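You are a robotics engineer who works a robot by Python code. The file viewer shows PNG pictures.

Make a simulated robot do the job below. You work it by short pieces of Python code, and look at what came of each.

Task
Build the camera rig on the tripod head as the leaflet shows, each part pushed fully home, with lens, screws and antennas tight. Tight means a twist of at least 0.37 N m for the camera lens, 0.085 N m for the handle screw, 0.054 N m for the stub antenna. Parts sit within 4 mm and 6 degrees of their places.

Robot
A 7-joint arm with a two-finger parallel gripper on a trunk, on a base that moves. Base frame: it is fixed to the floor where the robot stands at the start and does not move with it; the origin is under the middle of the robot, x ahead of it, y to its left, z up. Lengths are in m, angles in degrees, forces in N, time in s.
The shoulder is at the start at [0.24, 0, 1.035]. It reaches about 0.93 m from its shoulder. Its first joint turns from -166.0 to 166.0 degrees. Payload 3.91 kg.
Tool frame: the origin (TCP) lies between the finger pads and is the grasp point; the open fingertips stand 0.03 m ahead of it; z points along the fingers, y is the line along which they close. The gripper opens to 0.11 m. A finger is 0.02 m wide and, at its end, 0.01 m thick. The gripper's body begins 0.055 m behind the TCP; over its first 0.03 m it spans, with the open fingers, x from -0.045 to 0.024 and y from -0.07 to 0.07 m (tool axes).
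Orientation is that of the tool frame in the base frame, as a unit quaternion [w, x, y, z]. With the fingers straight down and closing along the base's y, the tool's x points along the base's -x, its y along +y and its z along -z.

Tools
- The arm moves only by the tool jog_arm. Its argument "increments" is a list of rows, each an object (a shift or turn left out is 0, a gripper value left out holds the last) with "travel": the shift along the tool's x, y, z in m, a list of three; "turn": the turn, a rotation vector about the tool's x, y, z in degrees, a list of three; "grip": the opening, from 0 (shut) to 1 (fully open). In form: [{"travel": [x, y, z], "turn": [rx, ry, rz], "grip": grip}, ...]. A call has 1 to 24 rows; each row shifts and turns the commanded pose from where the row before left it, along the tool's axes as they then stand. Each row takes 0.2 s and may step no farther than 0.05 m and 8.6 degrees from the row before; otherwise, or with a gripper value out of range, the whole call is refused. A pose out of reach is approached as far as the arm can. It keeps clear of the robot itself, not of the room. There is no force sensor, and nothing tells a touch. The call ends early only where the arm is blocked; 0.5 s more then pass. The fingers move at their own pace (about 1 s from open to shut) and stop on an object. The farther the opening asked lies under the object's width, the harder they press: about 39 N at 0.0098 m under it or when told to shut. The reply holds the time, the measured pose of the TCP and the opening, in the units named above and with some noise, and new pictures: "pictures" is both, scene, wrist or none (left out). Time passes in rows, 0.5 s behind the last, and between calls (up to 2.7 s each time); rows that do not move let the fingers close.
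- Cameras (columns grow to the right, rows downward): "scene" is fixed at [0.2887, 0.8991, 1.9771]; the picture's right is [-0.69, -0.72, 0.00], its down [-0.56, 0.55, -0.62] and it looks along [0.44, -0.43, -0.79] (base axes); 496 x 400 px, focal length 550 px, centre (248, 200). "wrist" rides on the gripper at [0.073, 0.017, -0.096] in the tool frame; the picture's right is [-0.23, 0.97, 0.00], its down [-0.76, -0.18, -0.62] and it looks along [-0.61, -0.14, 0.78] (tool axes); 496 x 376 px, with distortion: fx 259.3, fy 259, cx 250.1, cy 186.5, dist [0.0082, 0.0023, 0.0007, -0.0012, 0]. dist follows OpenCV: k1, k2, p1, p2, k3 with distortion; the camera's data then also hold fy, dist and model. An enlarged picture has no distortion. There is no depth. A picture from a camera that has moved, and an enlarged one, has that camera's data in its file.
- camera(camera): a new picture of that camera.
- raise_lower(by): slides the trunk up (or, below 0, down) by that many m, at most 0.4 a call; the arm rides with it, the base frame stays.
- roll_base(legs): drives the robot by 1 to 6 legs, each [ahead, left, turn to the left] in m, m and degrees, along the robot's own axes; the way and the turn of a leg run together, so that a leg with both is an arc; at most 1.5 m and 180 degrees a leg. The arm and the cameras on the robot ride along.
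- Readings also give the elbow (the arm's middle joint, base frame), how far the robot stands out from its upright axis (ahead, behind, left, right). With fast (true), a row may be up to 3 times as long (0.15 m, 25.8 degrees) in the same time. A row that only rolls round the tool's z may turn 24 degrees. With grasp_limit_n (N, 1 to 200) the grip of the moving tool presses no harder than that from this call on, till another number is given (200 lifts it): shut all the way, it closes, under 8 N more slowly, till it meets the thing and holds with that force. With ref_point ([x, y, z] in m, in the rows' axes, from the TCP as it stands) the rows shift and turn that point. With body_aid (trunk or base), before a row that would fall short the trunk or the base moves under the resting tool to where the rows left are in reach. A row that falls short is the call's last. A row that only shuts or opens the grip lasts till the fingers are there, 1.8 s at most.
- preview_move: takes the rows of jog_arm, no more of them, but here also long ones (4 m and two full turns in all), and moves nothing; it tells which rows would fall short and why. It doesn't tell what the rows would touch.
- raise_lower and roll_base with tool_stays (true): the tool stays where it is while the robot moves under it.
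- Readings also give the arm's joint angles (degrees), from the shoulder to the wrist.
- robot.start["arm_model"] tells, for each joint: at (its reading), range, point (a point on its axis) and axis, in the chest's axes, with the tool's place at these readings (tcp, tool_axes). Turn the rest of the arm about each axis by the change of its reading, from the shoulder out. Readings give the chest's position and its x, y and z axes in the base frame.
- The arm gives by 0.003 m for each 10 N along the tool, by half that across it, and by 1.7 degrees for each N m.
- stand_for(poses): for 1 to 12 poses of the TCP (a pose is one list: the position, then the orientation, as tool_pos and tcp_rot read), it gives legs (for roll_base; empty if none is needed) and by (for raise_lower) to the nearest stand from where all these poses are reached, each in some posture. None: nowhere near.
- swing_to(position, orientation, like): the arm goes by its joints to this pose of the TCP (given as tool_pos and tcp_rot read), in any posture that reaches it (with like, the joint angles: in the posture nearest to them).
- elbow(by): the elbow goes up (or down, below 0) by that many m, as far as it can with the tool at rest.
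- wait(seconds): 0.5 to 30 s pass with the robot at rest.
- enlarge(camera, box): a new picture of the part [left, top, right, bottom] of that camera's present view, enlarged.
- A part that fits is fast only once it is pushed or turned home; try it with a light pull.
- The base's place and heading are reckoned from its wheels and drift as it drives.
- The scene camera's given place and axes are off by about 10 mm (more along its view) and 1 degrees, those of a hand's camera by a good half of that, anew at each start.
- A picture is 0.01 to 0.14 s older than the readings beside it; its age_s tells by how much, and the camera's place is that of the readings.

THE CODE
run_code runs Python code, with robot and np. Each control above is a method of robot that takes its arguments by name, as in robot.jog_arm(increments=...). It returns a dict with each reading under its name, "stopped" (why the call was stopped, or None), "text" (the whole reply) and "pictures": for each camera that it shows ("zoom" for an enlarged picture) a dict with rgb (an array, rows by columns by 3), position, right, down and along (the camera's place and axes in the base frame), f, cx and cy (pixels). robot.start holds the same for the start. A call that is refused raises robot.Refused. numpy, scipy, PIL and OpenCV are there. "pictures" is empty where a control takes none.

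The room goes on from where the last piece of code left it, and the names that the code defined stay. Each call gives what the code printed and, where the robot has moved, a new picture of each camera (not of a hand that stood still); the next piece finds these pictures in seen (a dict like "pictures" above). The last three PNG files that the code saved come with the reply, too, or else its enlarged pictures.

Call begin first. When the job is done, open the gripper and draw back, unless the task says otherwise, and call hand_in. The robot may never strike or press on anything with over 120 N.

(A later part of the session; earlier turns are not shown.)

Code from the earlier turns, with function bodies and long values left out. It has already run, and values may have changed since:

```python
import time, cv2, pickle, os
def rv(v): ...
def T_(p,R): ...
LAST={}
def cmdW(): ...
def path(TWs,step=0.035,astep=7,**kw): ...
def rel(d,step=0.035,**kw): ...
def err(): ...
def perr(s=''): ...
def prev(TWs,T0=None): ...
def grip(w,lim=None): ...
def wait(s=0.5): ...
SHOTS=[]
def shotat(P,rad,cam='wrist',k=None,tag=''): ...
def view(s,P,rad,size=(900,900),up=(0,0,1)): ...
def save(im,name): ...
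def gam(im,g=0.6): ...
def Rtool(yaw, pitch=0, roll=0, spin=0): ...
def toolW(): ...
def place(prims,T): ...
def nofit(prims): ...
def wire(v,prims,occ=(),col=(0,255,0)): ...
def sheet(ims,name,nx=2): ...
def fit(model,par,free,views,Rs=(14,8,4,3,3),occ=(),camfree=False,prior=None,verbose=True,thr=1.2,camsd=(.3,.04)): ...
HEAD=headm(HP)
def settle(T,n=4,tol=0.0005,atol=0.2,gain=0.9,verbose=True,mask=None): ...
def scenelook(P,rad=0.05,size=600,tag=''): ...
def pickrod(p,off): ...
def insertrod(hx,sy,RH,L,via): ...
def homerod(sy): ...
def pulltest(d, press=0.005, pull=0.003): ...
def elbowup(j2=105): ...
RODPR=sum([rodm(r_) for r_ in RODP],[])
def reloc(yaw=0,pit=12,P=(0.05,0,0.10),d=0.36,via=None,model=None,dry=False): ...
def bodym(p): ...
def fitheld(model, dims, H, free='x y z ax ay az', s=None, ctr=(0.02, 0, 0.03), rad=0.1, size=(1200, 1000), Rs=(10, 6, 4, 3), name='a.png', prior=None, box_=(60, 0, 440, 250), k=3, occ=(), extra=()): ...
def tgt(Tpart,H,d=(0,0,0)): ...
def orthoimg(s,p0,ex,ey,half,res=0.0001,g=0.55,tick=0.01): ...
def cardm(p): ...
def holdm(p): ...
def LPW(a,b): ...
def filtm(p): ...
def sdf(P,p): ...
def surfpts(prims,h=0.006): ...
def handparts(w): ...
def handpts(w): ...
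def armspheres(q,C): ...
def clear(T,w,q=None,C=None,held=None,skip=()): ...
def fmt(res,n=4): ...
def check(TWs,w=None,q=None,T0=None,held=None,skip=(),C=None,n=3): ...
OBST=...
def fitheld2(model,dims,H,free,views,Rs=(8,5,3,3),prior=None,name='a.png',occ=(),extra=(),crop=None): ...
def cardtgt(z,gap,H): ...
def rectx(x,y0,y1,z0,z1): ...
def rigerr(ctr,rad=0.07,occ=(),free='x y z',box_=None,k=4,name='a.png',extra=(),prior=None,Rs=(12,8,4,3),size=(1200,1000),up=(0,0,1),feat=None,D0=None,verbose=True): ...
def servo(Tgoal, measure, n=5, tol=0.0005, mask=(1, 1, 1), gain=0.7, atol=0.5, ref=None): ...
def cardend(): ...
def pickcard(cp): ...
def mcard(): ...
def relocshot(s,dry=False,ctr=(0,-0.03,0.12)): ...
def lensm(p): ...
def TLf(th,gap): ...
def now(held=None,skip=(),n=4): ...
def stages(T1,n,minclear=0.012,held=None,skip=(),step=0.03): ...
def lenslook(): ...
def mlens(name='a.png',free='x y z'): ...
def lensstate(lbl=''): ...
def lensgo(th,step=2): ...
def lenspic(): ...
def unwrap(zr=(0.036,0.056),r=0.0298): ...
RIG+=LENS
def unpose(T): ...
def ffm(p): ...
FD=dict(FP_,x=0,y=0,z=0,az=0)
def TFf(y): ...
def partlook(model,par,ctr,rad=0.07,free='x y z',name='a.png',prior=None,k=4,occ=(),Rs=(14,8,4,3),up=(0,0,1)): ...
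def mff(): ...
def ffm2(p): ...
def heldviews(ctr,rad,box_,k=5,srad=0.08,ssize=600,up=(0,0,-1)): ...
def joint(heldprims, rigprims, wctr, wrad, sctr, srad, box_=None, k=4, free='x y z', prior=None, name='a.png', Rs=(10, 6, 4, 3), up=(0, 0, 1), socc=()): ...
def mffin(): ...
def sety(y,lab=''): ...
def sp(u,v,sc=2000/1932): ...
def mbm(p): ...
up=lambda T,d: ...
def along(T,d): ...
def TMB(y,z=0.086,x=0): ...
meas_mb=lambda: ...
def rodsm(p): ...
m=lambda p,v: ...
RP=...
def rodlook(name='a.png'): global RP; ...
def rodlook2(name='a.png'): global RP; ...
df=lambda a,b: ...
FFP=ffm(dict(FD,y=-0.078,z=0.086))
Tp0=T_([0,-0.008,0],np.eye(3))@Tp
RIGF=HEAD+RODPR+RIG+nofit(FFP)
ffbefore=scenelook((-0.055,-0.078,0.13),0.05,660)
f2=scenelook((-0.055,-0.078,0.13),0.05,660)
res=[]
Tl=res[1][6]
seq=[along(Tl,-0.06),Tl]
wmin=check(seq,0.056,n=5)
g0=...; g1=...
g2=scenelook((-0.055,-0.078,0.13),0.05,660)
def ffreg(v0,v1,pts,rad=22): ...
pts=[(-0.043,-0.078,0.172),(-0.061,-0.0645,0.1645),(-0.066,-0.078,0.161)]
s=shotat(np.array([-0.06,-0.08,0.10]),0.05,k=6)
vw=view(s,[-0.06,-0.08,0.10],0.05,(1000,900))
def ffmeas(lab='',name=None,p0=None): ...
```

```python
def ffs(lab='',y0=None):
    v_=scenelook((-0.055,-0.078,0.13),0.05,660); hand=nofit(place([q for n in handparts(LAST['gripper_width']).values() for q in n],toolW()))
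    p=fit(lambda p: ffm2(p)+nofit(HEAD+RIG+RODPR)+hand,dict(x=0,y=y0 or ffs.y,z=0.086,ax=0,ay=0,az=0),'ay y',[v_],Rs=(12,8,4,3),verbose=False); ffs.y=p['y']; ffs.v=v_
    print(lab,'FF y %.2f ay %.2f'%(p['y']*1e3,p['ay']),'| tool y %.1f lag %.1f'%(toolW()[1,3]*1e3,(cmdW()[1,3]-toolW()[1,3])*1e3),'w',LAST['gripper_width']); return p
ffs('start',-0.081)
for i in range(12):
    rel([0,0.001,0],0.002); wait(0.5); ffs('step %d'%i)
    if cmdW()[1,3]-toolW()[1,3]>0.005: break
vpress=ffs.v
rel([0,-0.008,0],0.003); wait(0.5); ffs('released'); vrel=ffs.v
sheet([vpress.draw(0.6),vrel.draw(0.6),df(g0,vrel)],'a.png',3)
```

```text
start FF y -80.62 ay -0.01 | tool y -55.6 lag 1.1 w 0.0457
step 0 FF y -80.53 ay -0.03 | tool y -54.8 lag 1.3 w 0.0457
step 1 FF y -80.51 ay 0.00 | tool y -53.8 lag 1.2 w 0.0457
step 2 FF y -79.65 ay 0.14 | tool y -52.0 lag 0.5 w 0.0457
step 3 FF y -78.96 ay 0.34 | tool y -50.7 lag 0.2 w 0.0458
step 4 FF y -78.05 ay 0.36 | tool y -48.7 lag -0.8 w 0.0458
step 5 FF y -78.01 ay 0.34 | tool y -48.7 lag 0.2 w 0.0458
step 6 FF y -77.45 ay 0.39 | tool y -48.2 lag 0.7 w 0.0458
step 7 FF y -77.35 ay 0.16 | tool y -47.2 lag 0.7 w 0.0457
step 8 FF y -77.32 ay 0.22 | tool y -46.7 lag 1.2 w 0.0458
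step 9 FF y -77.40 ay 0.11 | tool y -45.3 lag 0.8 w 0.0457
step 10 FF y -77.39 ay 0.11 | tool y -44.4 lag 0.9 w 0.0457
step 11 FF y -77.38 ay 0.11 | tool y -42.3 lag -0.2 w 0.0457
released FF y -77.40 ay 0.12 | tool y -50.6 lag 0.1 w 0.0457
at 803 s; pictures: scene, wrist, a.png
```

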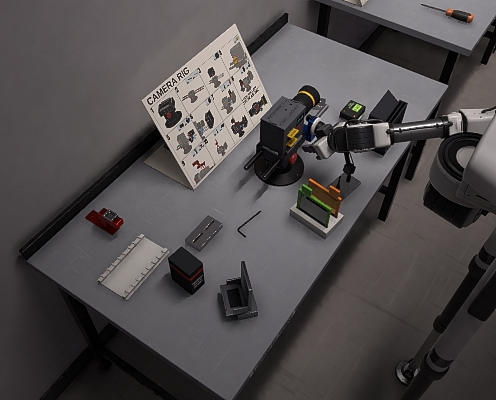

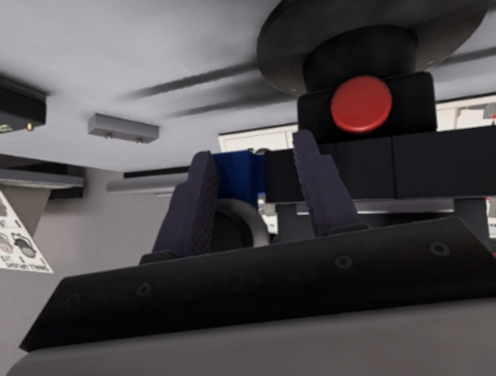

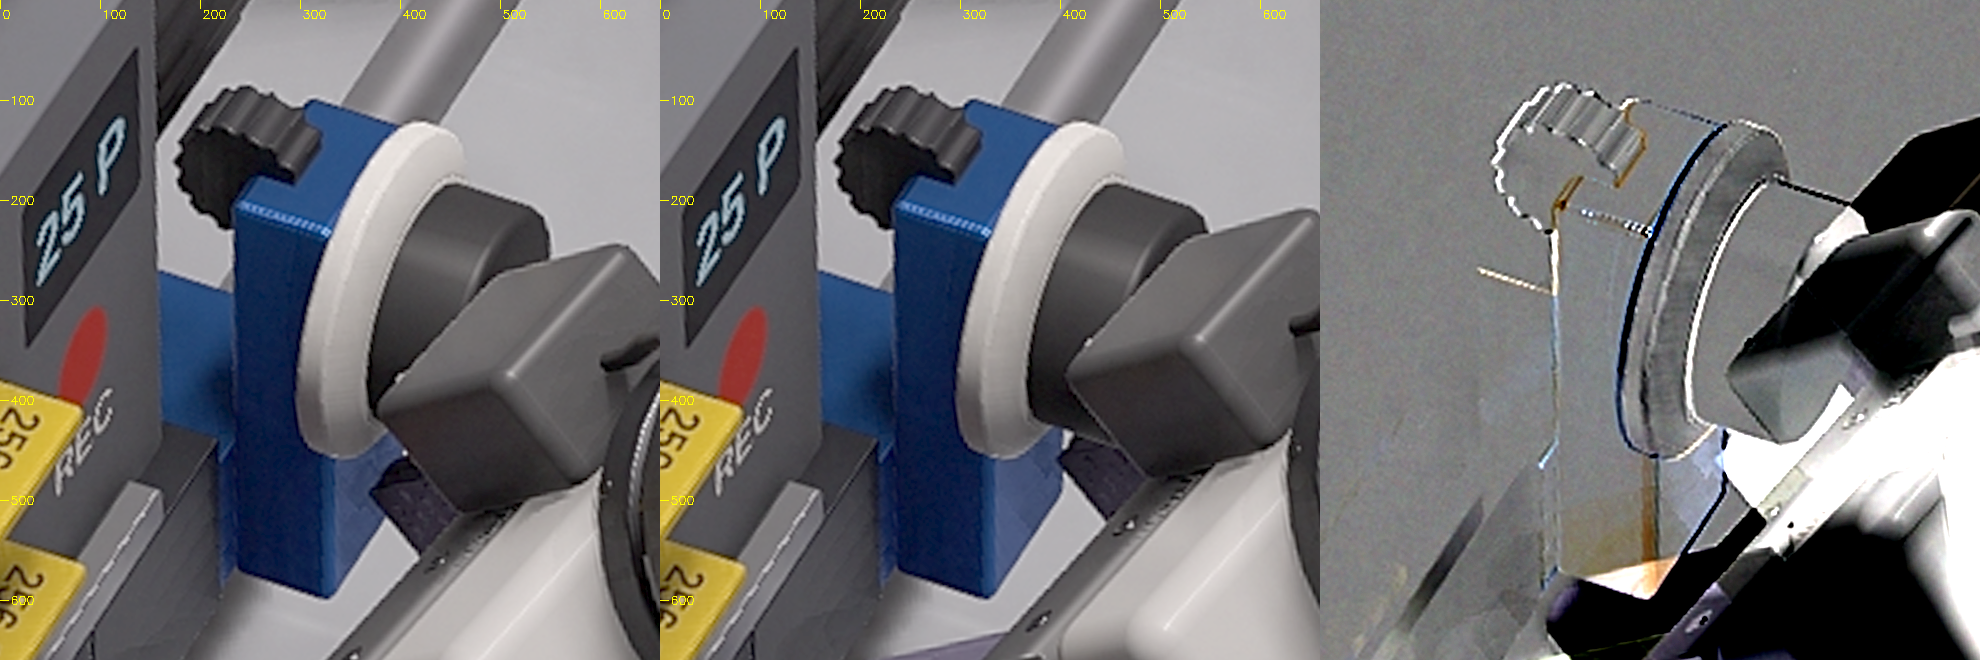

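```python
path([T_([0,-0.012,0],np.eye(3))@along(cmdW(),-0.012),along(T_([0,-0.012,0],np.eye(3))@cmdW(),-0.08)],0.015); now()
print(LAST['joint angles'],[ (j['range']) for j in robot.start['arm_model']['joints']] if 'joints' in robot.start['arm_model'] else robot.start['arm_model'].keys())
for pit in (52,56,60):
    R=Rtool(0,pit,0,180); Tf=T_(np.array([-0.0545,-0.078,0.093])-R[:,2]*0.03,R)
    seq=[T_([-0.13,-0.08,0.23],Rtool(0,35,0,0)),T_([-0.13,-0.08,0.23],Rtool(0,35,0,-90)),T_([-0.13,-0.08,0.23],Rtool(0,35,0,-180)),along(Tf,-0.06),Tf]
    print(pit,prev(seq)[:300]); check(seq,0.04,n=5)
```

```text
now J [108, 87, -106, 146, 31, -64, 62] fingers-ff 34; fingers-cards 55; fingers-head 63; fingers-body 66
[108.5, 87.0, -106.0, 145.6, 30.8, -64.0, 61.5] dict_keys(['at', 'range', 'point', 'axis', 'slides', 'tcp', 'tool_axes'])
52 every row is in reach
  -> [-0.13 -0.08  0.23] [111, 105, -95, 133, 82, -44, 28] margin 4 | fingers-ff 31; fingers-cards 60; fingers-body 65; arm-filters 139; arm-ff 148
  -> [-0.13 -0.08  0.23] [110, 112, -98, 133, 84, -37, -60] margin 12 | fingers-body 52; fingers-ff 56; arm-body 164; arm-ff 174; arm-matte 185
  -> [-0.13 -0.08  0.23] [109, 118, -101, 133, 86, -31, -150] margin 6 | fingers-body 52; fingers-ff 56; arm-body 164; arm-ff 174; arm-matte 185
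  -> [-0.125 -0.078  0.148] [115, 92, -111, 134, 40, -28, -134] margin 8 | fingers-ff 13; fingers-head 53; fingers-body 58; body-matte 63; fingers-cards 66
  -> [-0.078 -0.078  0.111] [107, 85, -113, 126, 36, -31, -133] margin 15 | fingers-head 3; fingers-ff 4; fingers-rods 11; fingers-body 21; body-ff 24
56 would fall short: row 4 (row 4: the arm would meet the robot's body; short by 0.025 m and 6.0 degrees; another posture of the arm reaches the last pose; with body_aid the robot looks for a place from which the rows are in reach)
  -> [-0.13 -0.08  0.23] [111, 105, -95, 133, 82, -44, 28] margin 4 | fingers-ff 31; fingers-cards 60; fingers-body 65; arm-filters 139; arm-ff 148
  -> [-0.13 -0.08  0.23] [110, 112, -98, 133, 84, -37, -60] margin 12 | fingers-body 52; fingers-ff 56; arm-body 164; arm-ff 174; arm-matte 185
  -> [-0.13 -0.08  0.23] [109, 118, -101, 133, 86, -31, -150] margin 6 | fingers-body 52; fingers-ff 56; arm-body 164; arm-ff 174; arm-matte 185
  -> [-0.129 -0.078  0.143] [118, 87, -113, 135, 34, -27, -135] margin 9 | fingers-ff 16; fingers-head 55; fingers-body 61; body-matte 62; fingers-rods 70
  -> [-0.079 -0.078  0.11 ] [110, 80, -113, 127, 31, -29, -134] margin 15 | fingers-head 4; fingers-ff 5; fingers-rods 12; fingers-body 22; body-ff 29
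60 would fall short: row 4 (row 4: the arm would meet the robot's body; short by 0.039 m and 10.0 degrees; another posture of the arm reaches the last pose; with body_aid the robot looks for a place from which the rows are in reach)
  -> [-0.13 -0.08  0.23] [111, 105, -95, 133, 82, -44, 28] margin 4 | fingers-ff 31; fingers-cards 60; fingers-body 65; arm-filters 139; arm-ff 148
  -> [-0.13 -0.08  0.23] [110, 112, -98, 133, 84, -37, -60] margin 12 | fingers-body 52; fingers-ff 56; arm-body 164; arm-ff 174; arm-matte 185
  -> [-0.13 -0.08  0.23] [109, 118, -101, 133, 86, -31, -150] margin 6 | fingers-body 52; fingers-ff 56; arm-body 164; arm-ff 174; arm-matte 185
  -> [-0.132 -0.078  0.138] [121, 83, -114, 134, 29, -24, -136] margin 9 | fingers-ff 19; fingers-head 57; body-ants 61; body-matte 62; fingers-body 63
  -> [-0.08  -0.078  0.108] [113, 76, -114, 126, 27, -27, -136] margin 15 | fingers-head 4; fingers-ff 5; fingers-rods 12; fingers-body 22; body-ff 33
at 804 s; pictures: scene, wrist
```

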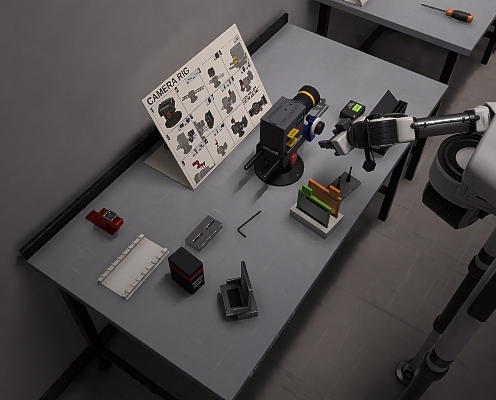

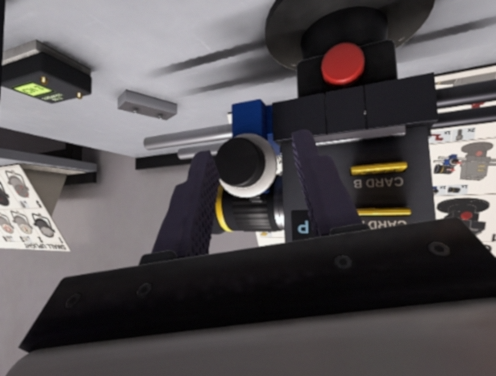

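```python
R=Rtool(0,47,0,0); Tf=T_(np.array([-0.055,-0.078,0.0855])-R[:,2]*0.03,R)
OBST['ff']=[FFP[0]]; OBST['ffw']=FFP[6:]; print(fmt(clear(Tf,0.027),8)); OBST['ff']=FFP; OBST.pop('ffw')
seq=[along(Tf,-0.06),Tf]; t=prev(seq); print(t); wmin=check(seq,0.042,n=5)
if wmin>0.002 and t.startswith('every'):
    grip(0.042); path([seq[0]],0.015,5); now(); path([along(Tf,-0.012)],0.012); wait(0.5); now()
    D=rigerr((-0.055,-0.06,0.10),0.07,feat=RIGF,name='a.png',prior={'x':0.7,'y':1.5,'z':1.5})
    path([D@Tf],0.006); wait(0.5); settle(D@Tf,3,0.0006,0.3); now()
```

```text
fingers-ffw -0; fingers-head 3; fingers-ff 3; fingers-rods 12; body-ffw 18; cam-ants 18; fingers-body 27; body-cards 52
every row is in reach
  -> [-0.121 -0.078  0.147] [112, 94, -110, 133, 48, -32, 42] margin 5 | fingers-ff 10; fingers-head 48; fingers-body 54; fingers-cards 55; body-matte 63
  -> [-0.077 -0.078  0.106] [105, 87, -112, 125, 43, -34, 43] margin 16 | fingers-head 3; fingers-ff 5; fingers-rods 12; body-ff 18; cam-ants 18
   now J [113, 93, -110, 134, 48, -33, 42] fingers-ff 12; fingers-head 51; fingers-body 57; fingers-cards 65
   now J [106, 87, -112, 128, 42, -35, 44] fingers-ff 7; fingers-head 13; fingers-rods 21; fingers-body 28
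fit n [170] med px 1.33 x=0.26(0.41) y=-0.24(0.05) z=0.31(0.05)
settled 3 [-0.78  1.19  0.52] [ 0.2  -0.19 -0.13]
   now J [105, 87, -112, 125, 42, -34, 43] fingers-head 2; fingers-ff 3; fingers-rods 11; body-ff 17
at 812 s; pictures: scene, wrist, a.png
```

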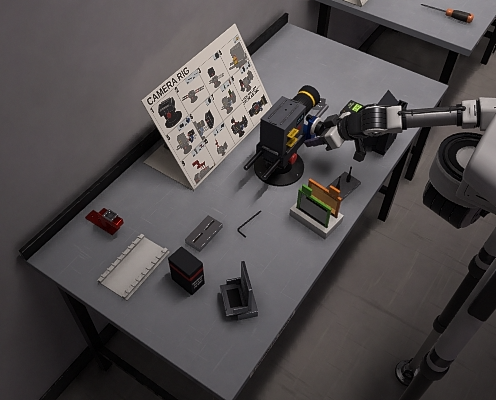

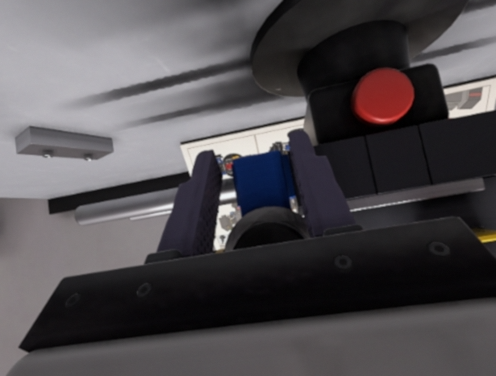

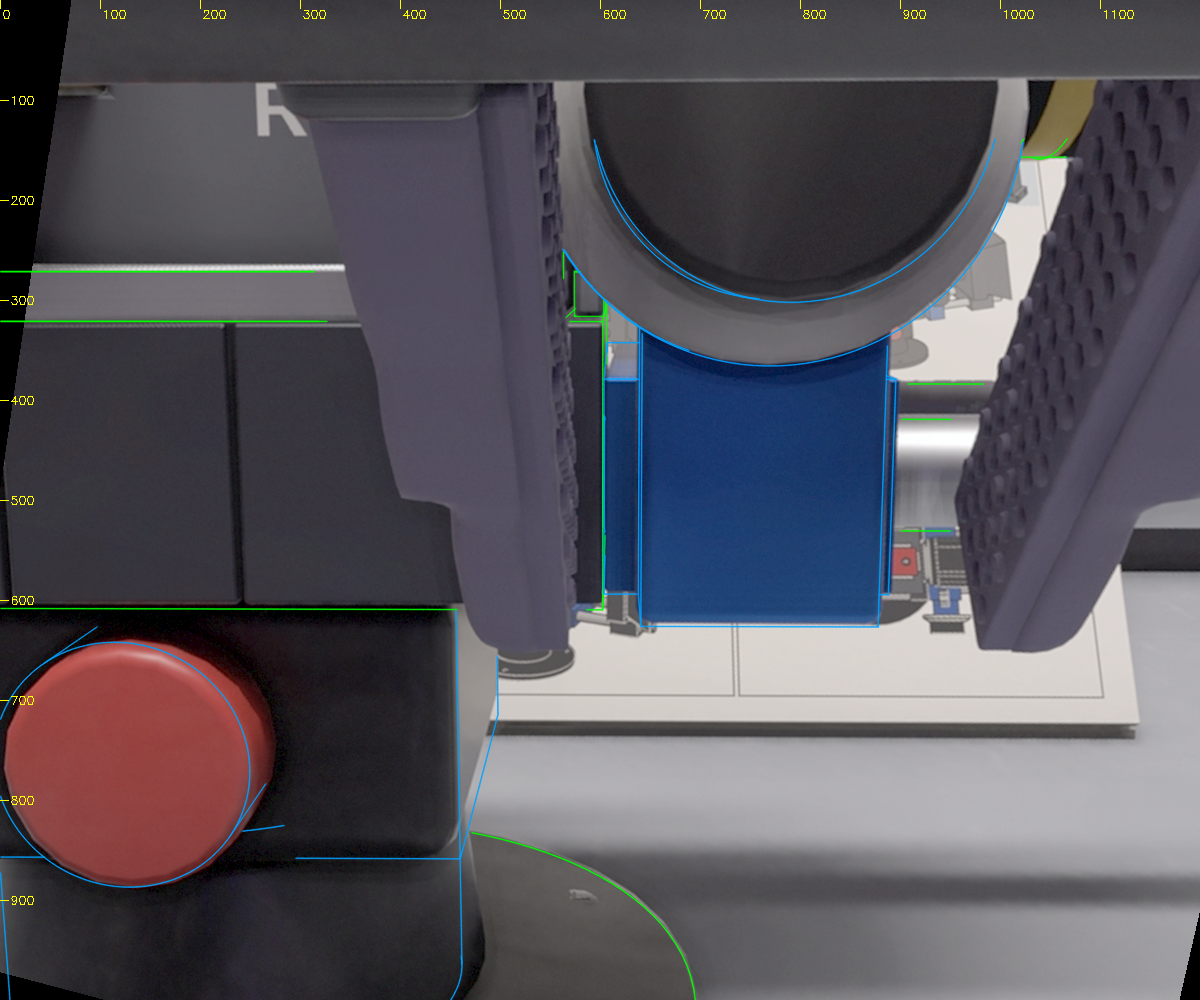

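```python
rel([-0.0008,0.002,-0.0012],0.003); wait(0.5); perr(); ffs('before',-0.0775)
print(grip(0.034,200)); print(grip(0.018)); wait(0.5); ffs('held'); perr()
for i in range(6):
    rel([0,0.001,0],0.002); wait(0.5); ffs('push %d'%i)
    if cmdW()[1,3]-toolW()[1,3]>0.0038: break
C=cmdW(); p=C[:3,3].copy(); p[1]=toolW()[1,3]+0.0005; path([T_(p,C[:3,:3])],0.003); wait(0.5); ffs('rest'); yh=ffs.y
for i in range(8):
    rel([0,-0.0005,0],0.002); wait(0.5); ffs('pull %d'%i)
    if ffs.y<yh-0.0006 or cmdW()[1,3]-toolW()[1,3]<-0.0022: break
```

```text
pos [-0.0771 -0.0772  0.1053] err mm [-1.7 -0.1  0.2] deg [-0.21 -0.11  0.06] w 0.0419 J [105, 86, -112, 125, 42, -34, 43]
before FF y -77.36 ay 0.19 | tool y -77.2 lag 0.1 w 0.0419
0.0335
0.0272
held FF y -77.45 ay 0.16 | tool y -77.2 lag 0.1 w 0.0272
 pos [-0.0771 -0.0772  0.1053] err mm [-1.7 -0.1  0.2] deg [-0.15 -0.1   0.07] w 0.0272 J [105, 86, -112, 125, 42, -34, 43]
push 0 FF y -77.33 ay 0.09 | tool y -76.4 lag 0.3 w 0.0272
push 1 FF y -77.35 ay -0.07 | tool y -76.9 lag 1.8 w 0.0272
push 2 FF y -77.33 ay -0.09 | tool y -76.3 lag 2.2 w 0.0272
push 3 FF y -77.30 ay -0.00 | tool y -76.5 lag 3.4 w 0.0272
push 4 FF y -77.18 ay 0.07 | tool y -76.3 lag 4.2 w 0.0272
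rest FF y -77.38 ay 0.01 | tool y -76.5 lag 0.8 w 0.0272
pull 0 FF y -77.41 ay 0.03 | tool y -76.9 lag 0.6 w 0.0272
pull 1 FF y -77.51 ay 0.05 | tool y -76.9 lag 0.1 w 0.0272
pull 2 FF y -77.53 ay 0.05 | tool y -76.8 lag -0.5 w 0.0272
pull 3 FF y -78.72 ay -0.10 | tool y -78.0 lag 0.2 w 0.0272
at 824 s; pictures: scene, wrist, 2808_zoom.png, 2812_zoom.png, 2816_zoom.png
```

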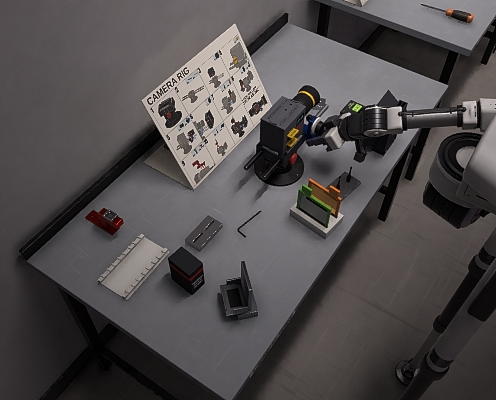

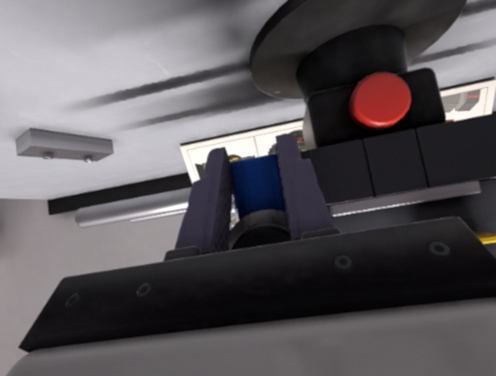

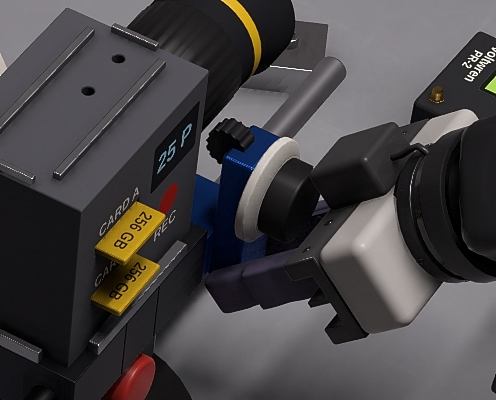

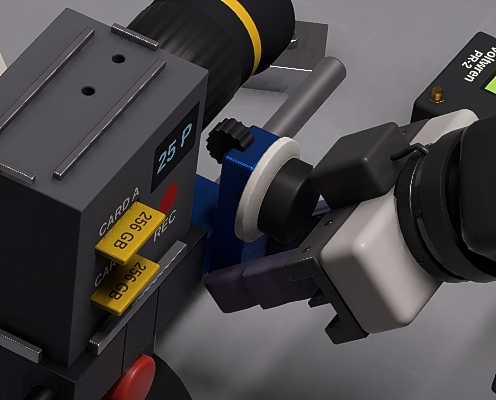

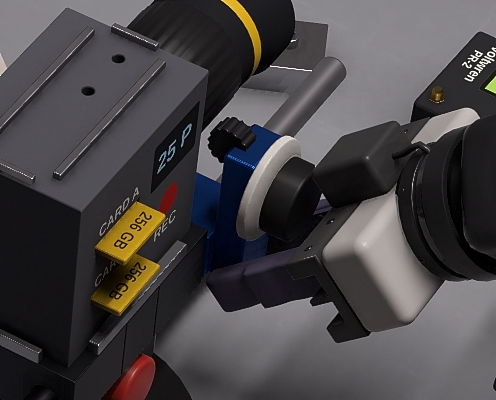

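```python
perr()
C=cmdW(); M=toolW(); p=C[:3,3].copy(); p[0]=M[0,3]+0.0003; p[2]=M[2,3]; p[1]=-0.086; path([T_(p,C[:3,:3])],0.003); wait(0.5); perr(); ffs('out',toolW()[1,3]-0.0007)
rel([0,0.004,0],0.002); wait(0.5); ffs('in',toolW()[1,3]-0.0007)
for i in range(12):
    rel([0,0.001,0],0.002); wait(0.5); ffs('push %d'%i,toolW()[1,3]-0.0007); print('      ',err()[0].round(1),err()[1].round(2))
    if cmdW()[1,3]-toolW()[1,3]>0.0045: break
C=cmdW(); p=C[:3,3].copy(); p[1]=toolW()[1,3]+0.0012; path([T_(p,C[:3,:3])],0.003); wait(0.5); ffs('rest')
grip(0.042); wait(0.8); ffs('A free'); vA=ffs.v; perr()
```

```text
pos [-0.0774 -0.078   0.1049] err mm [-2.  -0.2 -0.2] deg [-0.14 -0.1   0.11] w 0.0272 J [105, 86, -112, 125, 42, -34, 43]
 pos [-0.0774 -0.0844  0.1046] err mm [-0.3  1.6 -0.3] deg [-0.17 -0.32  0.49] w 0.0272 J [105, 87, -113, 124, 44, -32, 42]
out FF y -85.35 ay -0.48 | tool y -84.4 lag -1.6 w 0.0272
in FF y -84.57 ay -0.35 | tool y -84.3 lag 2.3 w 0.0275
push 0 FF y -83.69 ay -0.11 | tool y -83.9 lag 2.9 w 0.0275
       [ 0.5 -2.9  0.4] [-0.28 -0.09 -0.22]
push 1 FF y -82.38 ay -0.22 | tool y -81.9 lag 1.9 w 0.0275
       [-0.  -1.9 -0.3] [-0.19 -0.18 -0.18]
push 2 FF y -80.06 ay -0.23 | tool y -78.6 lag -0.4 w 0.0275
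       [-1.   0.4  0.1] [-0.22 -0.16 -0.15]
push 3 FF y -79.90 ay -0.15 | tool y -78.7 lag 0.7 w 0.0275
       [-1.2 -0.7  0. ] [-0.23 -0.13 -0.15]
push 4 FF y -79.29 ay -0.07 | tool y -78.8 lag 1.8 w 0.0275
       [-0.8 -1.8  0. ] [-0.28 -0.06 -0.28]
push 5 FF y -78.67 ay -0.18 | tool y -77.7 lag 1.7 w 0.0275
       [-0.7 -1.7 -0.1] [-0.29 -0.19 -0.29]
push 6 FF y -77.68 ay -0.17 | tool y -77.1 lag 2.1 w 0.0275
       [-0.2 -2.1 -0.5] [-0.24 -0.19 -0.19]
push 7 FF y -77.76 ay -0.11 | tool y -77.2 lag 3.2 w 0.0275
       [-0.3 -3.2 -0.5] [-0.29 -0.13 -0.23]
push 8 FF y -77.70 ay -0.10 | tool y -77.0 lag 4.0 w 0.0275
       [-0.4 -4.  -0.2] [-0.24 -0.11 -0.3 ]
push 9 FF y -77.62 ay -0.08 | tool y -77.3 lag 5.3 w 0.0275
       [-0.7 -5.3 -0.6] [-0.27 -0.1  -0.39]
rest FF y -77.66 ay -0.16 | tool y -77.2 lag 1.1 w 0.0275
A free FF y -77.69 ay -0.03 | tool y -75.2 lag -0.9 w 0.0422
 pos [-0.0791 -0.0752  0.1047] err mm [-2.   0.9 -0.2] deg [ 0.14  0.15 -0.29] w 0.0422 J [105, 86, -112, 126, 42, -35, 43]
at 838 s; pictures: scene, wrist, 2866_zoom.png, 2869_zoom.png, 2873_zoom.png
```

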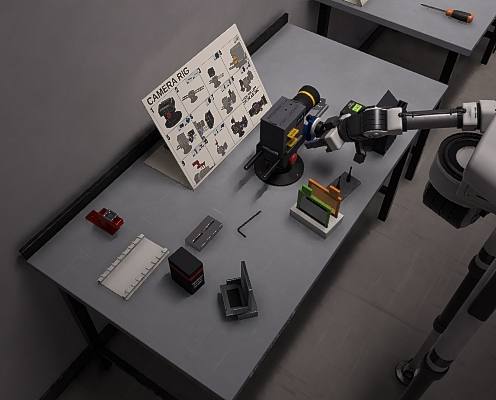

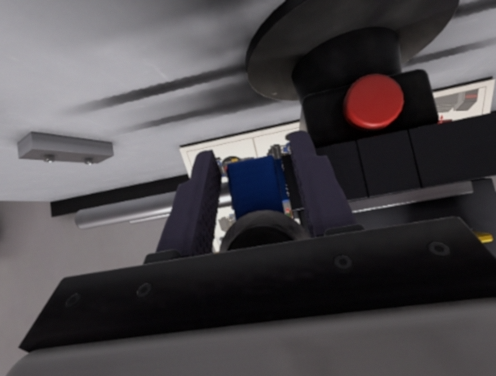

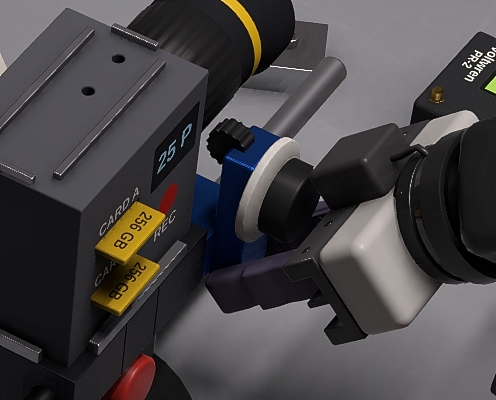

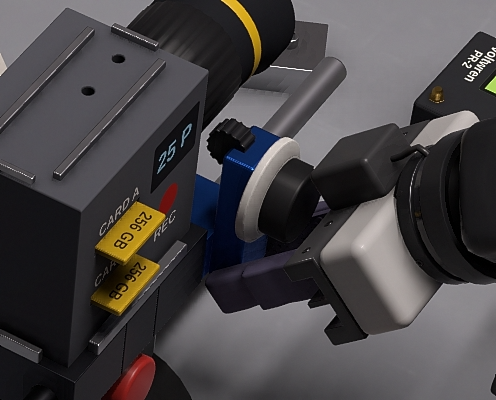

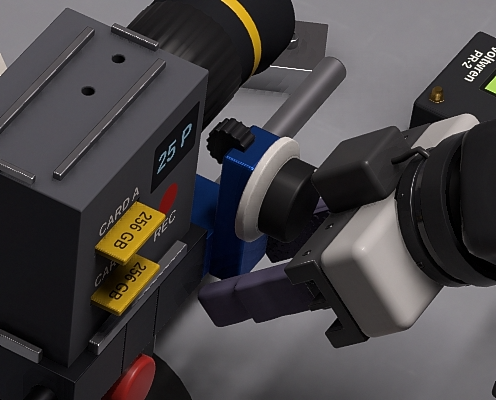

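```python
def rotabout(P,w):
    C=cmdW(); R=rv(w); P=np.array(P,float); path([T_(P+R@(C[:3,3]-P),R@C[:3,:3])],0.003,1.0)
rel([0.001,-0.001,0],0.002); wait(0.5); perr()
grip(0.034); grip(0.018); wait(0.5); ffs('held'); perr()
C=cmdW(); p=C[:3,3].copy(); p[1]=toolW()[1,3]+0.0015; path([T_(p,C[:3,:3])],0.003); wait(0.5); ffs('press')
for i in range(6):
    rotabout((-0.055,-0.078,0.095),[0,0,0.5]); wait(0.5); ffs('yaw %.1f'%(0.5*i+0.5)); print('      ',err()[0].round(1),err()[1].round(2))
rel([0,0.002,0],0.002); wait(0.5); ffs('more'); print('      ',err()[0].round(1),err()[1].round(2))
rel([0,-0.002,0],0.002); rotabout((-0.055,-0.078,0.095),[0,0,-2.5]); wait(0.5); ffs('back'); print('      ',err()[0].round(1),err()[1].round(2))
grip(0.042); wait(0.8); ffs('B free'); vB=ffs.v; perr()
sheet([vA.draw(0.6),vB.draw(0.6),df(vA,vB)],'a.png',3)
```

```text
pos [-0.0774 -0.0768  0.105 ] err mm [-1.3  0.3  0.1] deg [ 0.21  0.13 -0.28] w 0.0422 J [105, 86, -112, 126, 42, -35, 43]
held FF y -77.59 ay 0.03 | tool y -77.0 lag -0.1 w 0.0277
 pos [-0.0774 -0.077   0.1049] err mm [-1.3  0.1 -0. ] deg [ 0.2   0.13 -0.43] w 0.0277 J [105, 86, -112, 126, 42, -35, 43]
press FF y -77.45 ay 0.10 | tool y -76.9 lag 1.4 w 0.0277
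yaw 0.5 FF y -77.55 ay 0.21 | tool y -77.9 lag 2.2 w 0.0277
       [-1.  -2.2  0.5] [ 0.02  0.21 -0.65]
yaw 1.0 FF y -77.84 ay 0.10 | tool y -77.8 lag 1.9 w 0.0277
       [-1.1 -1.9  0.4] [-0.01  0.12 -0.5 ]
yaw 1.5 FF y -78.03 ay 0.04 | tool y -78.0 lag 2.0 w 0.0277
       [-1.1 -2.  -0. ] [ 0.    0.11 -0.91]
yaw 2.0 FF y -78.03 ay 0.04 | tool y -78.0 lag 1.8 w 0.0277
       [-1.2 -1.8 -0. ] [ 0.02  0.11 -1.43]
yaw 2.5 FF y -78.61 ay -0.08 | tool y -78.5 lag 2.1 w 0.0277
       [-0.9 -2.1 -0.4] [-0.01 -0.01 -1.55]
yaw 3.0 FF y -79.32 ay -0.15 | tool y -79.4 lag 2.8 w 0.0277
       [-1.7 -2.8  0.1] [-0.08 -0.1  -1.47]
more FF y -79.18 ay -0.33 | tool y -79.4 lag 4.8 w 0.0277
       [-1.3 -4.8  0.5] [-0.17 -0.21 -1.61]
back FF y -77.89 ay -0.42 | tool y -77.1 lag 1.4 w 0.0277
       [-1.7 -1.4 -0. ] [-0.18 -0.22 -0.21]
B free FF y -77.95 ay -0.43 | tool y -75.8 lag 0.1 w 0.0424
 pos [-0.0782 -0.0758  0.1048] err mm [-2.1 -0.1 -0.1] deg [-0.18 -0.3  -0.22] w 0.0424 J [105, 86, -112, 126, 42, -34, 42]
at 852 s; pictures: scene, wrist, a.png
```

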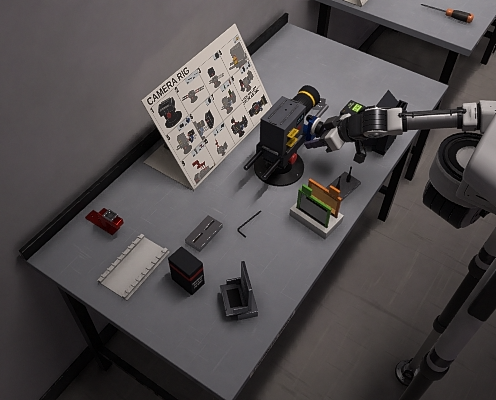

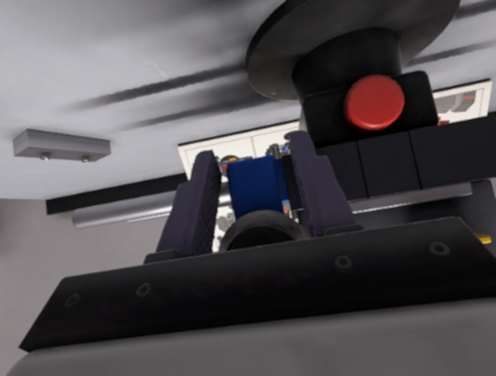

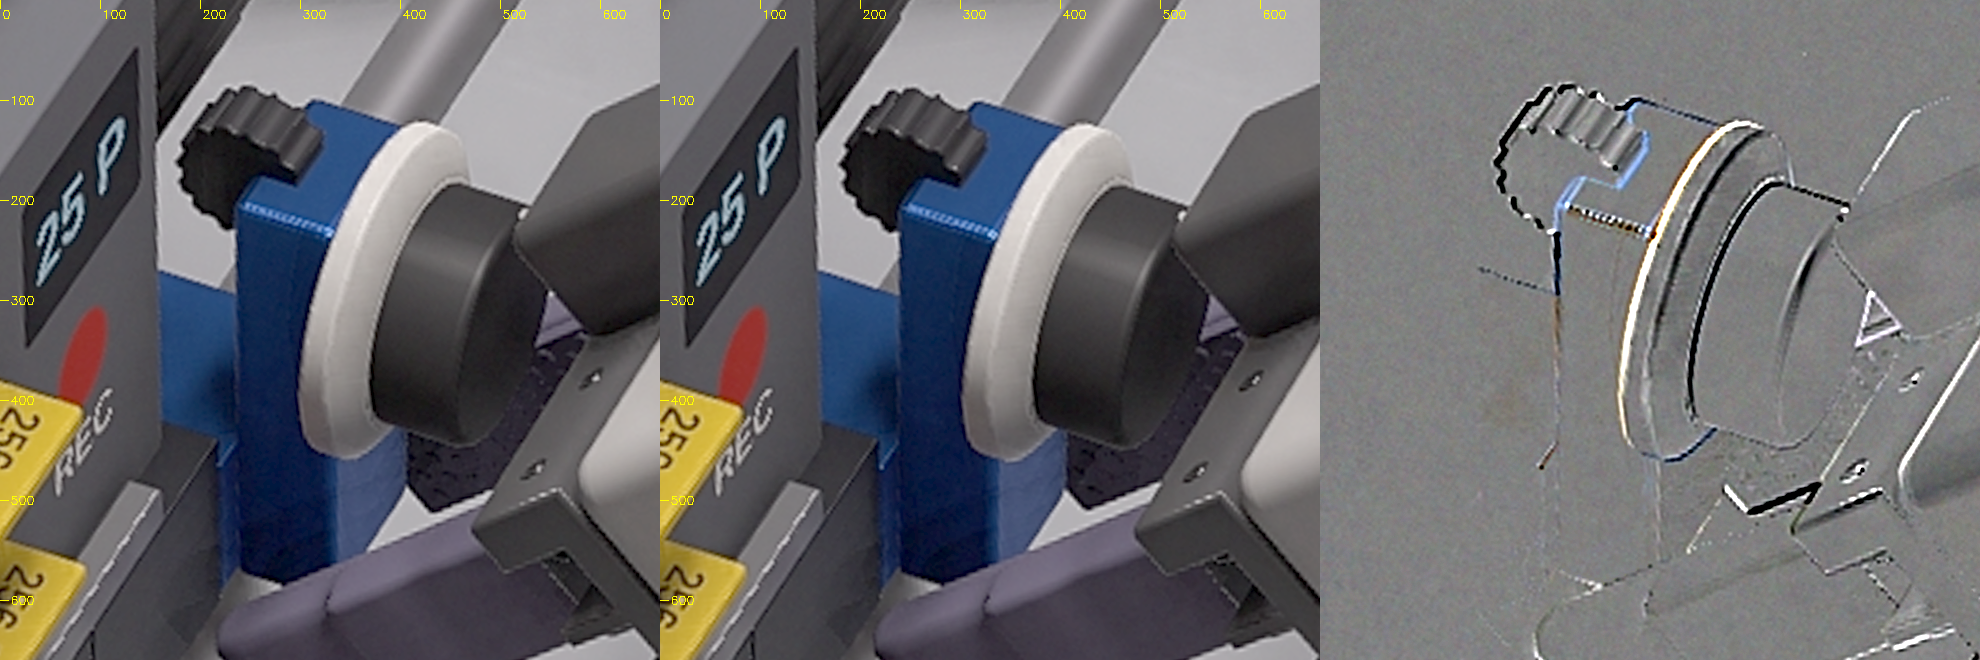

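```python
def flatpush(tag):
    grip(0.034); grip(0.018); wait(0.5); ffs('held')
    C=cmdW(); p=C[:3,3].copy(); p[1]=toolW()[1,3]+0.0018; path([T_(p,C[:3,:3])],0.003); wait(0.5); ffs('press'); tot=0
    for i in range(6):
        rotabout((-0.055,-0.078,0.095),[0,0,0.4]); tot+=0.4; wait(0.5); ffs('yaw %.1f'%tot); print('      ',err()[0].round(1),err()[1].round(2))
        if err()[1][2]<-1.05: break
    for i in range(2):
        rel([0,0.0015,0],0.002); wait(0.5); ffs('more'); print('      ',err()[0].round(1),err()[1].round(2))
    rel([0,-0.003,0],0.002); wait(0.5); ffs('less')
    rotabout((-0.055,-0.078,0.095),[0,0,-0.5]); rel([0,-0.001,0],0.002); wait(0.5); ffs('back'); print('      ',err()[0].round(1),err()[1].round(2))
    grip(0.042); wait(0.8); ffs(tag+' free'); perr(); return ffs.v
rel([0.0005,-0.001,0],0.002); wait(0.5)
vC=flatpush('C')
sheet([df(vA,vC),df(vB,vC),df(g0,vC)],'a.png',3)
```

```text
held FF y -77.83 ay -0.39 | tool y -77.4 lag 0.7 w 0.0274
press FF y -77.83 ay -0.52 | tool y -77.8 lag 2.2 w 0.0274
yaw 0.4 FF y -78.11 ay -0.46 | tool y -77.1 lag 1.4 w 0.0274
       [-2.1 -1.4 -0.1] [-0.1  -0.28 -0.54]
yaw 0.8 FF y -78.05 ay -0.46 | tool y -77.7 lag 1.8 w 0.0274
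       [-2.  -1.8 -0.4] [-0.25 -0.24 -0.85]
yaw 1.2 FF y -78.57 ay -0.43 | tool y -77.8 lag 1.7 w 0.0274
       [-2.2 -1.7 -0.6] [-0.07  0.02 -0.88]
yaw 1.6 FF y -78.63 ay -0.48 | tool y -77.6 lag 1.4 w 0.0274
       [-2.1 -1.4 -0.5] [-0.23 -0.08 -1.14]
more FF y -78.30 ay -0.48 | tool y -77.3 lag 2.6 w 0.0274
       [-2.1 -2.6 -0.6] [-0.36 -0.03 -1.22]
more FF y -78.28 ay -0.46 | tool y -77.3 lag 4.1 w 0.0274
       [-2.2 -4.1 -0.6] [-0.37  0.   -1.23]
less FF y -78.62 ay -0.35 | tool y -77.6 lag 1.5 w 0.0274
back FF y -78.40 ay -0.17 | tool y -77.8 lag 0.8 w 0.0274
       [-2.2 -0.8  0.3] [-0.25  0.21 -0.76]
C free FF y -78.38 ay -0.30 | tool y -76.1 lag -0.9 w 0.0431
 pos [-0.078  -0.0761  0.1058] err mm [-2.4  0.9  0.9] deg [ 0.06 -0.16 -0.28] w 0.0431 J [105, 87, -113, 125, 43, -32, 42]
at 865 s; pictures: scene, wrist, a.png
```

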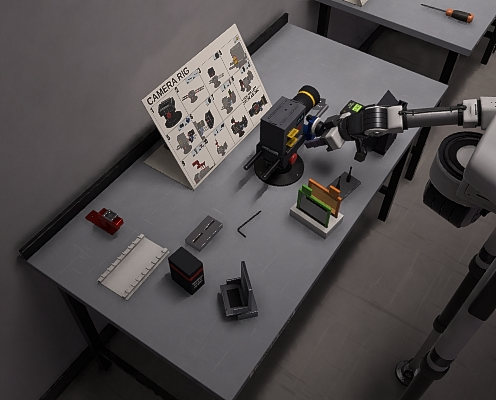

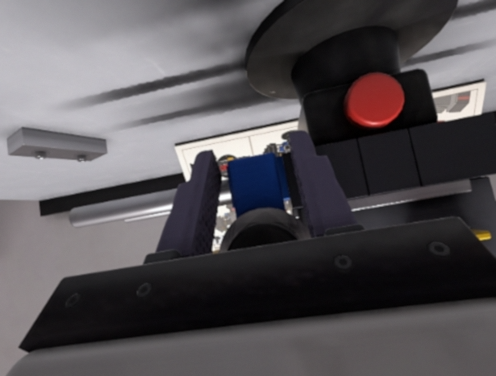

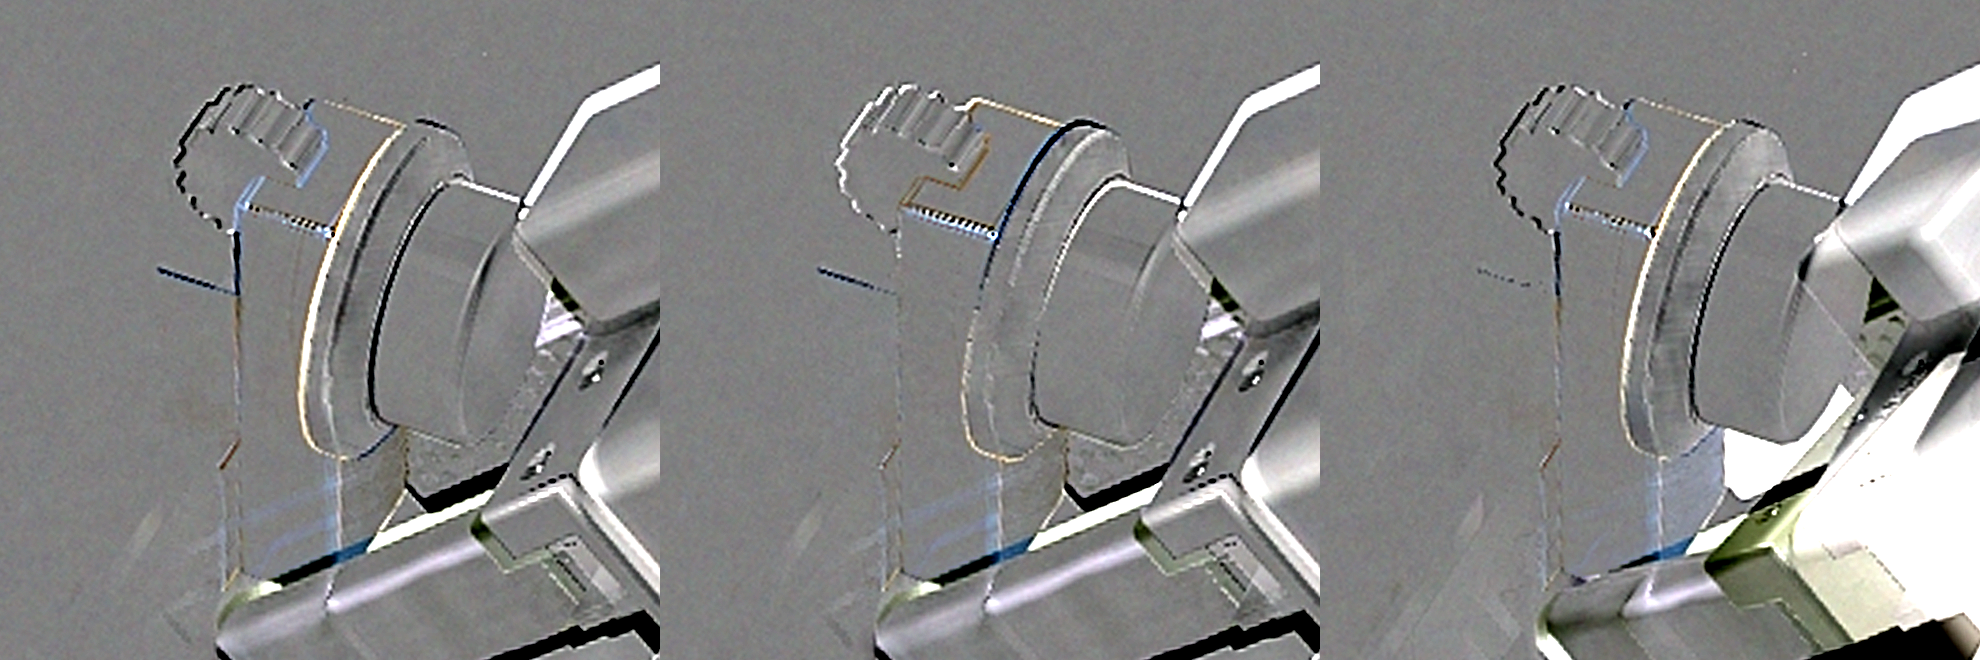

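```python
vs=scenelook((-0.02,-0.16,0.099),0.07,660)
q=fit(lambda p: rodsm(p)+nofit(HEAD+RIG+FFP),{k:0. for k in RP},'ex0 ez0',[vs],Rs=(14,8,4,3))
v146=view(SHOTS[146],(-0.055,-0.078,0.13),0.05,(660,660))
sheet([df(ffbefore,vC),df(v146,ffbefore),vs.draw(0.6,wire(vs,RODPR,HEAD+RIG+FFP))],'a.png',3)
```

```text
fit n [37] med px 0.25 ex0=0.20(0.12) ez0=-0.06(0.18)
at 865 s; pictures: a.png
```

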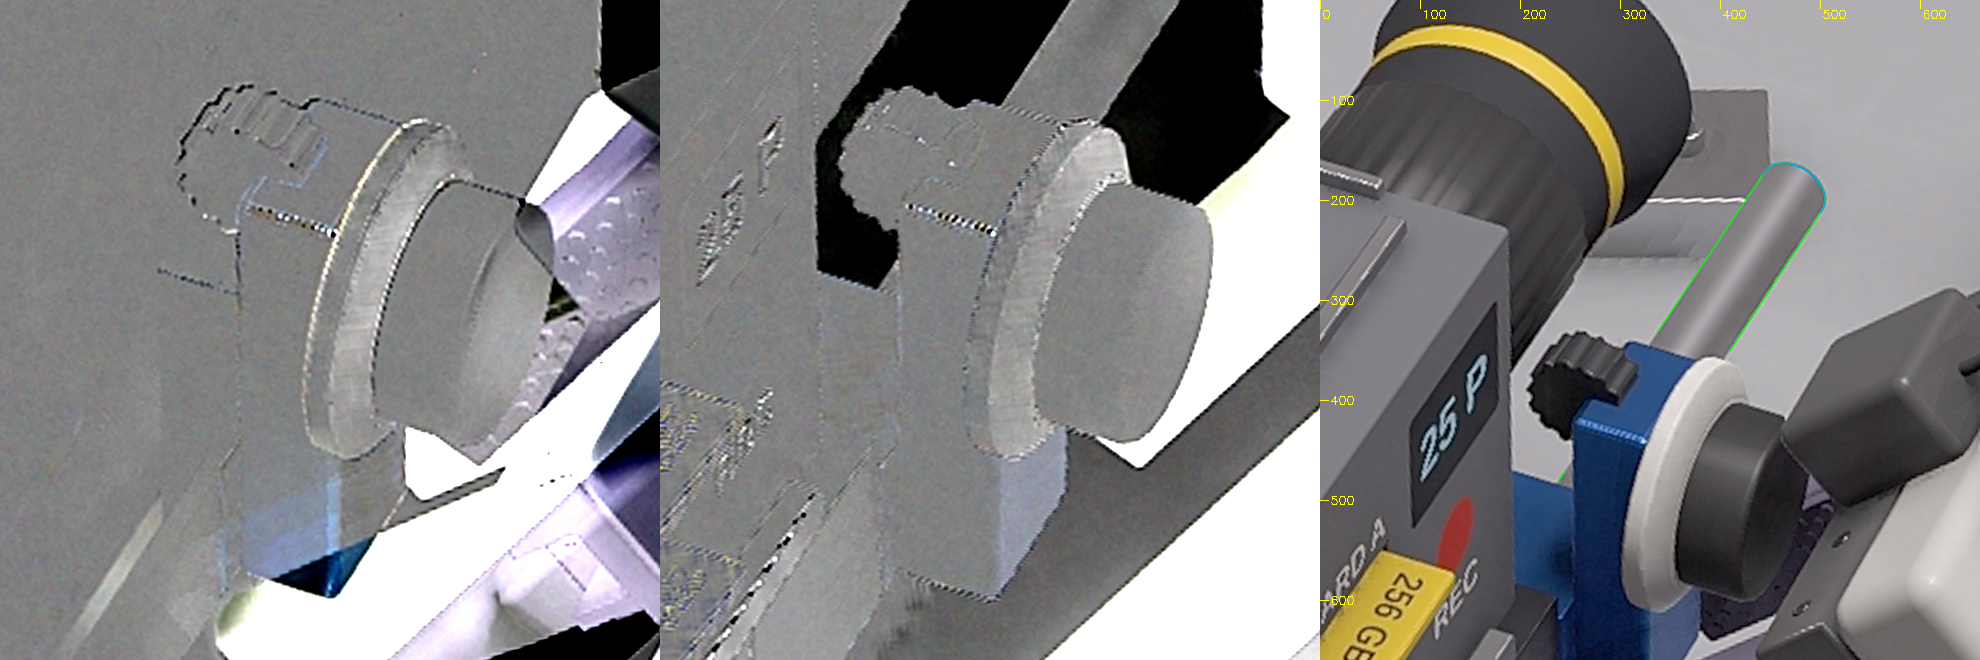

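```python
def thresh(tag,lims=(1,2,3,4,6,8)):
    ffs(tag+' start'); y0=ffs.y
    for l in lims:
        w=grip(0.0,l); wait(1.5); w2=LAST['gripper_width']; ffs('  %g N, w first %.4f'%(l,w))
        moved=abs(ffs.y-y0)>0.001
        grip(0.043,200); wait(0.5)
        if moved: return l
C=cmdW(); p=C[:3,3].copy(); p[1]=-0.0820; p[0]-=0.0003; path([T_(p,C[:3,:3])],0.003); wait(0.5); perr()
print(thresh('home'))
```

```text
pos [-0.0777 -0.0807  0.1049] err mm [-1.8  1.3  0. ] deg [ 0.05 -0.12 -0.33] w 0.0431 J [105, 87, -113, 124, 44, -32, 41]
home start FF y -78.41 ay -0.30 | tool y -80.7 lag -1.3 w 0.0431
  1 N, w first 0.0280 FF y -81.61 ay -0.19 | tool y -80.6 lag -1.4 w 0.028
1
at 872 s; pictures: scene, wrist, 2979_zoom.png, 2982_zoom.png
```

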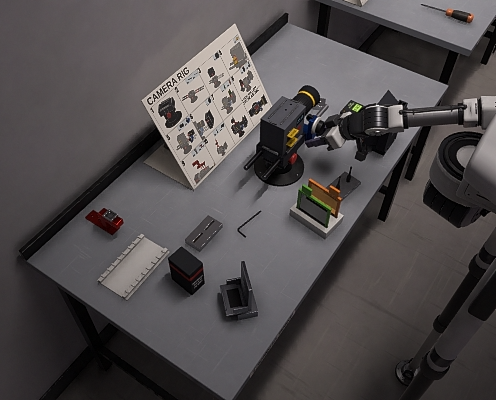

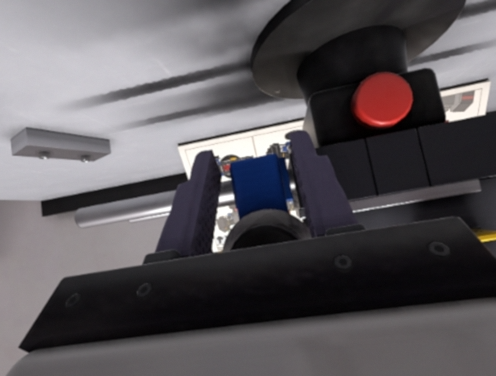

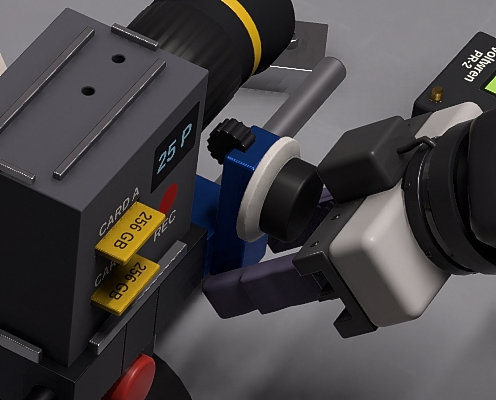

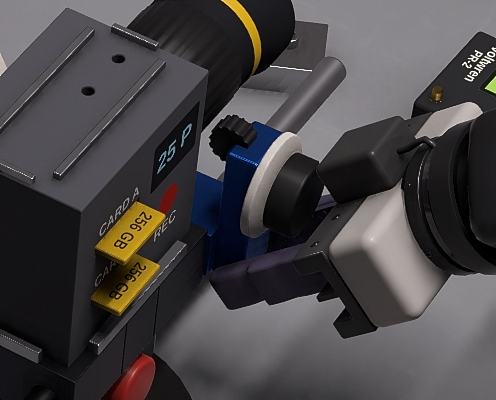

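```python
grip(0.052,200)
C=cmdW(); p=C[:3,3].copy(); p[1]=-0.0735; path([T_(p,C[:3,:3])],0.003); wait(0.5); perr(); ffs('start')
for l in (1,2,4,8):
    w=grip(0.0,l); wait(1.5); ffs('  %g N, w first %.4f'%(l,w))
grip(0.046,200); wait(0.5); ffs('free')
```

```text
pos [-0.0777 -0.0725  0.1047] err mm [-1.8  1.  -0.2] deg [ 0.08 -0.12 -0.35] w 0.0516 J [105, 86, -113, 126, 43, -33, 42]
start FF y -81.63 ay -0.18 | tool y -72.5 lag -1.0 w 0.0516
  1 N, w first 0.0283 FF y -79.60 ay 0.40 | tool y -76.2 lag 2.7 w 0.0292
  2 N, w first 0.0290 FF y -77.13 ay 0.23 | tool y -76.3 lag 2.8 w 0.029
  4 N, w first 0.0290 FF y -77.10 ay 0.23 | tool y -76.3 lag 2.8 w 0.029
  8 N, w first 0.0286 FF y -77.10 ay 0.23 | tool y -77.1 lag 3.6 w 0.0281
free FF y -77.17 ay 0.20 | tool y -72.5 lag -1.0 w 0.0462
at 890 s; pictures: scene, wrist, 3002_zoom.png, 3006_zoom.png, 3010_zoom.png
```

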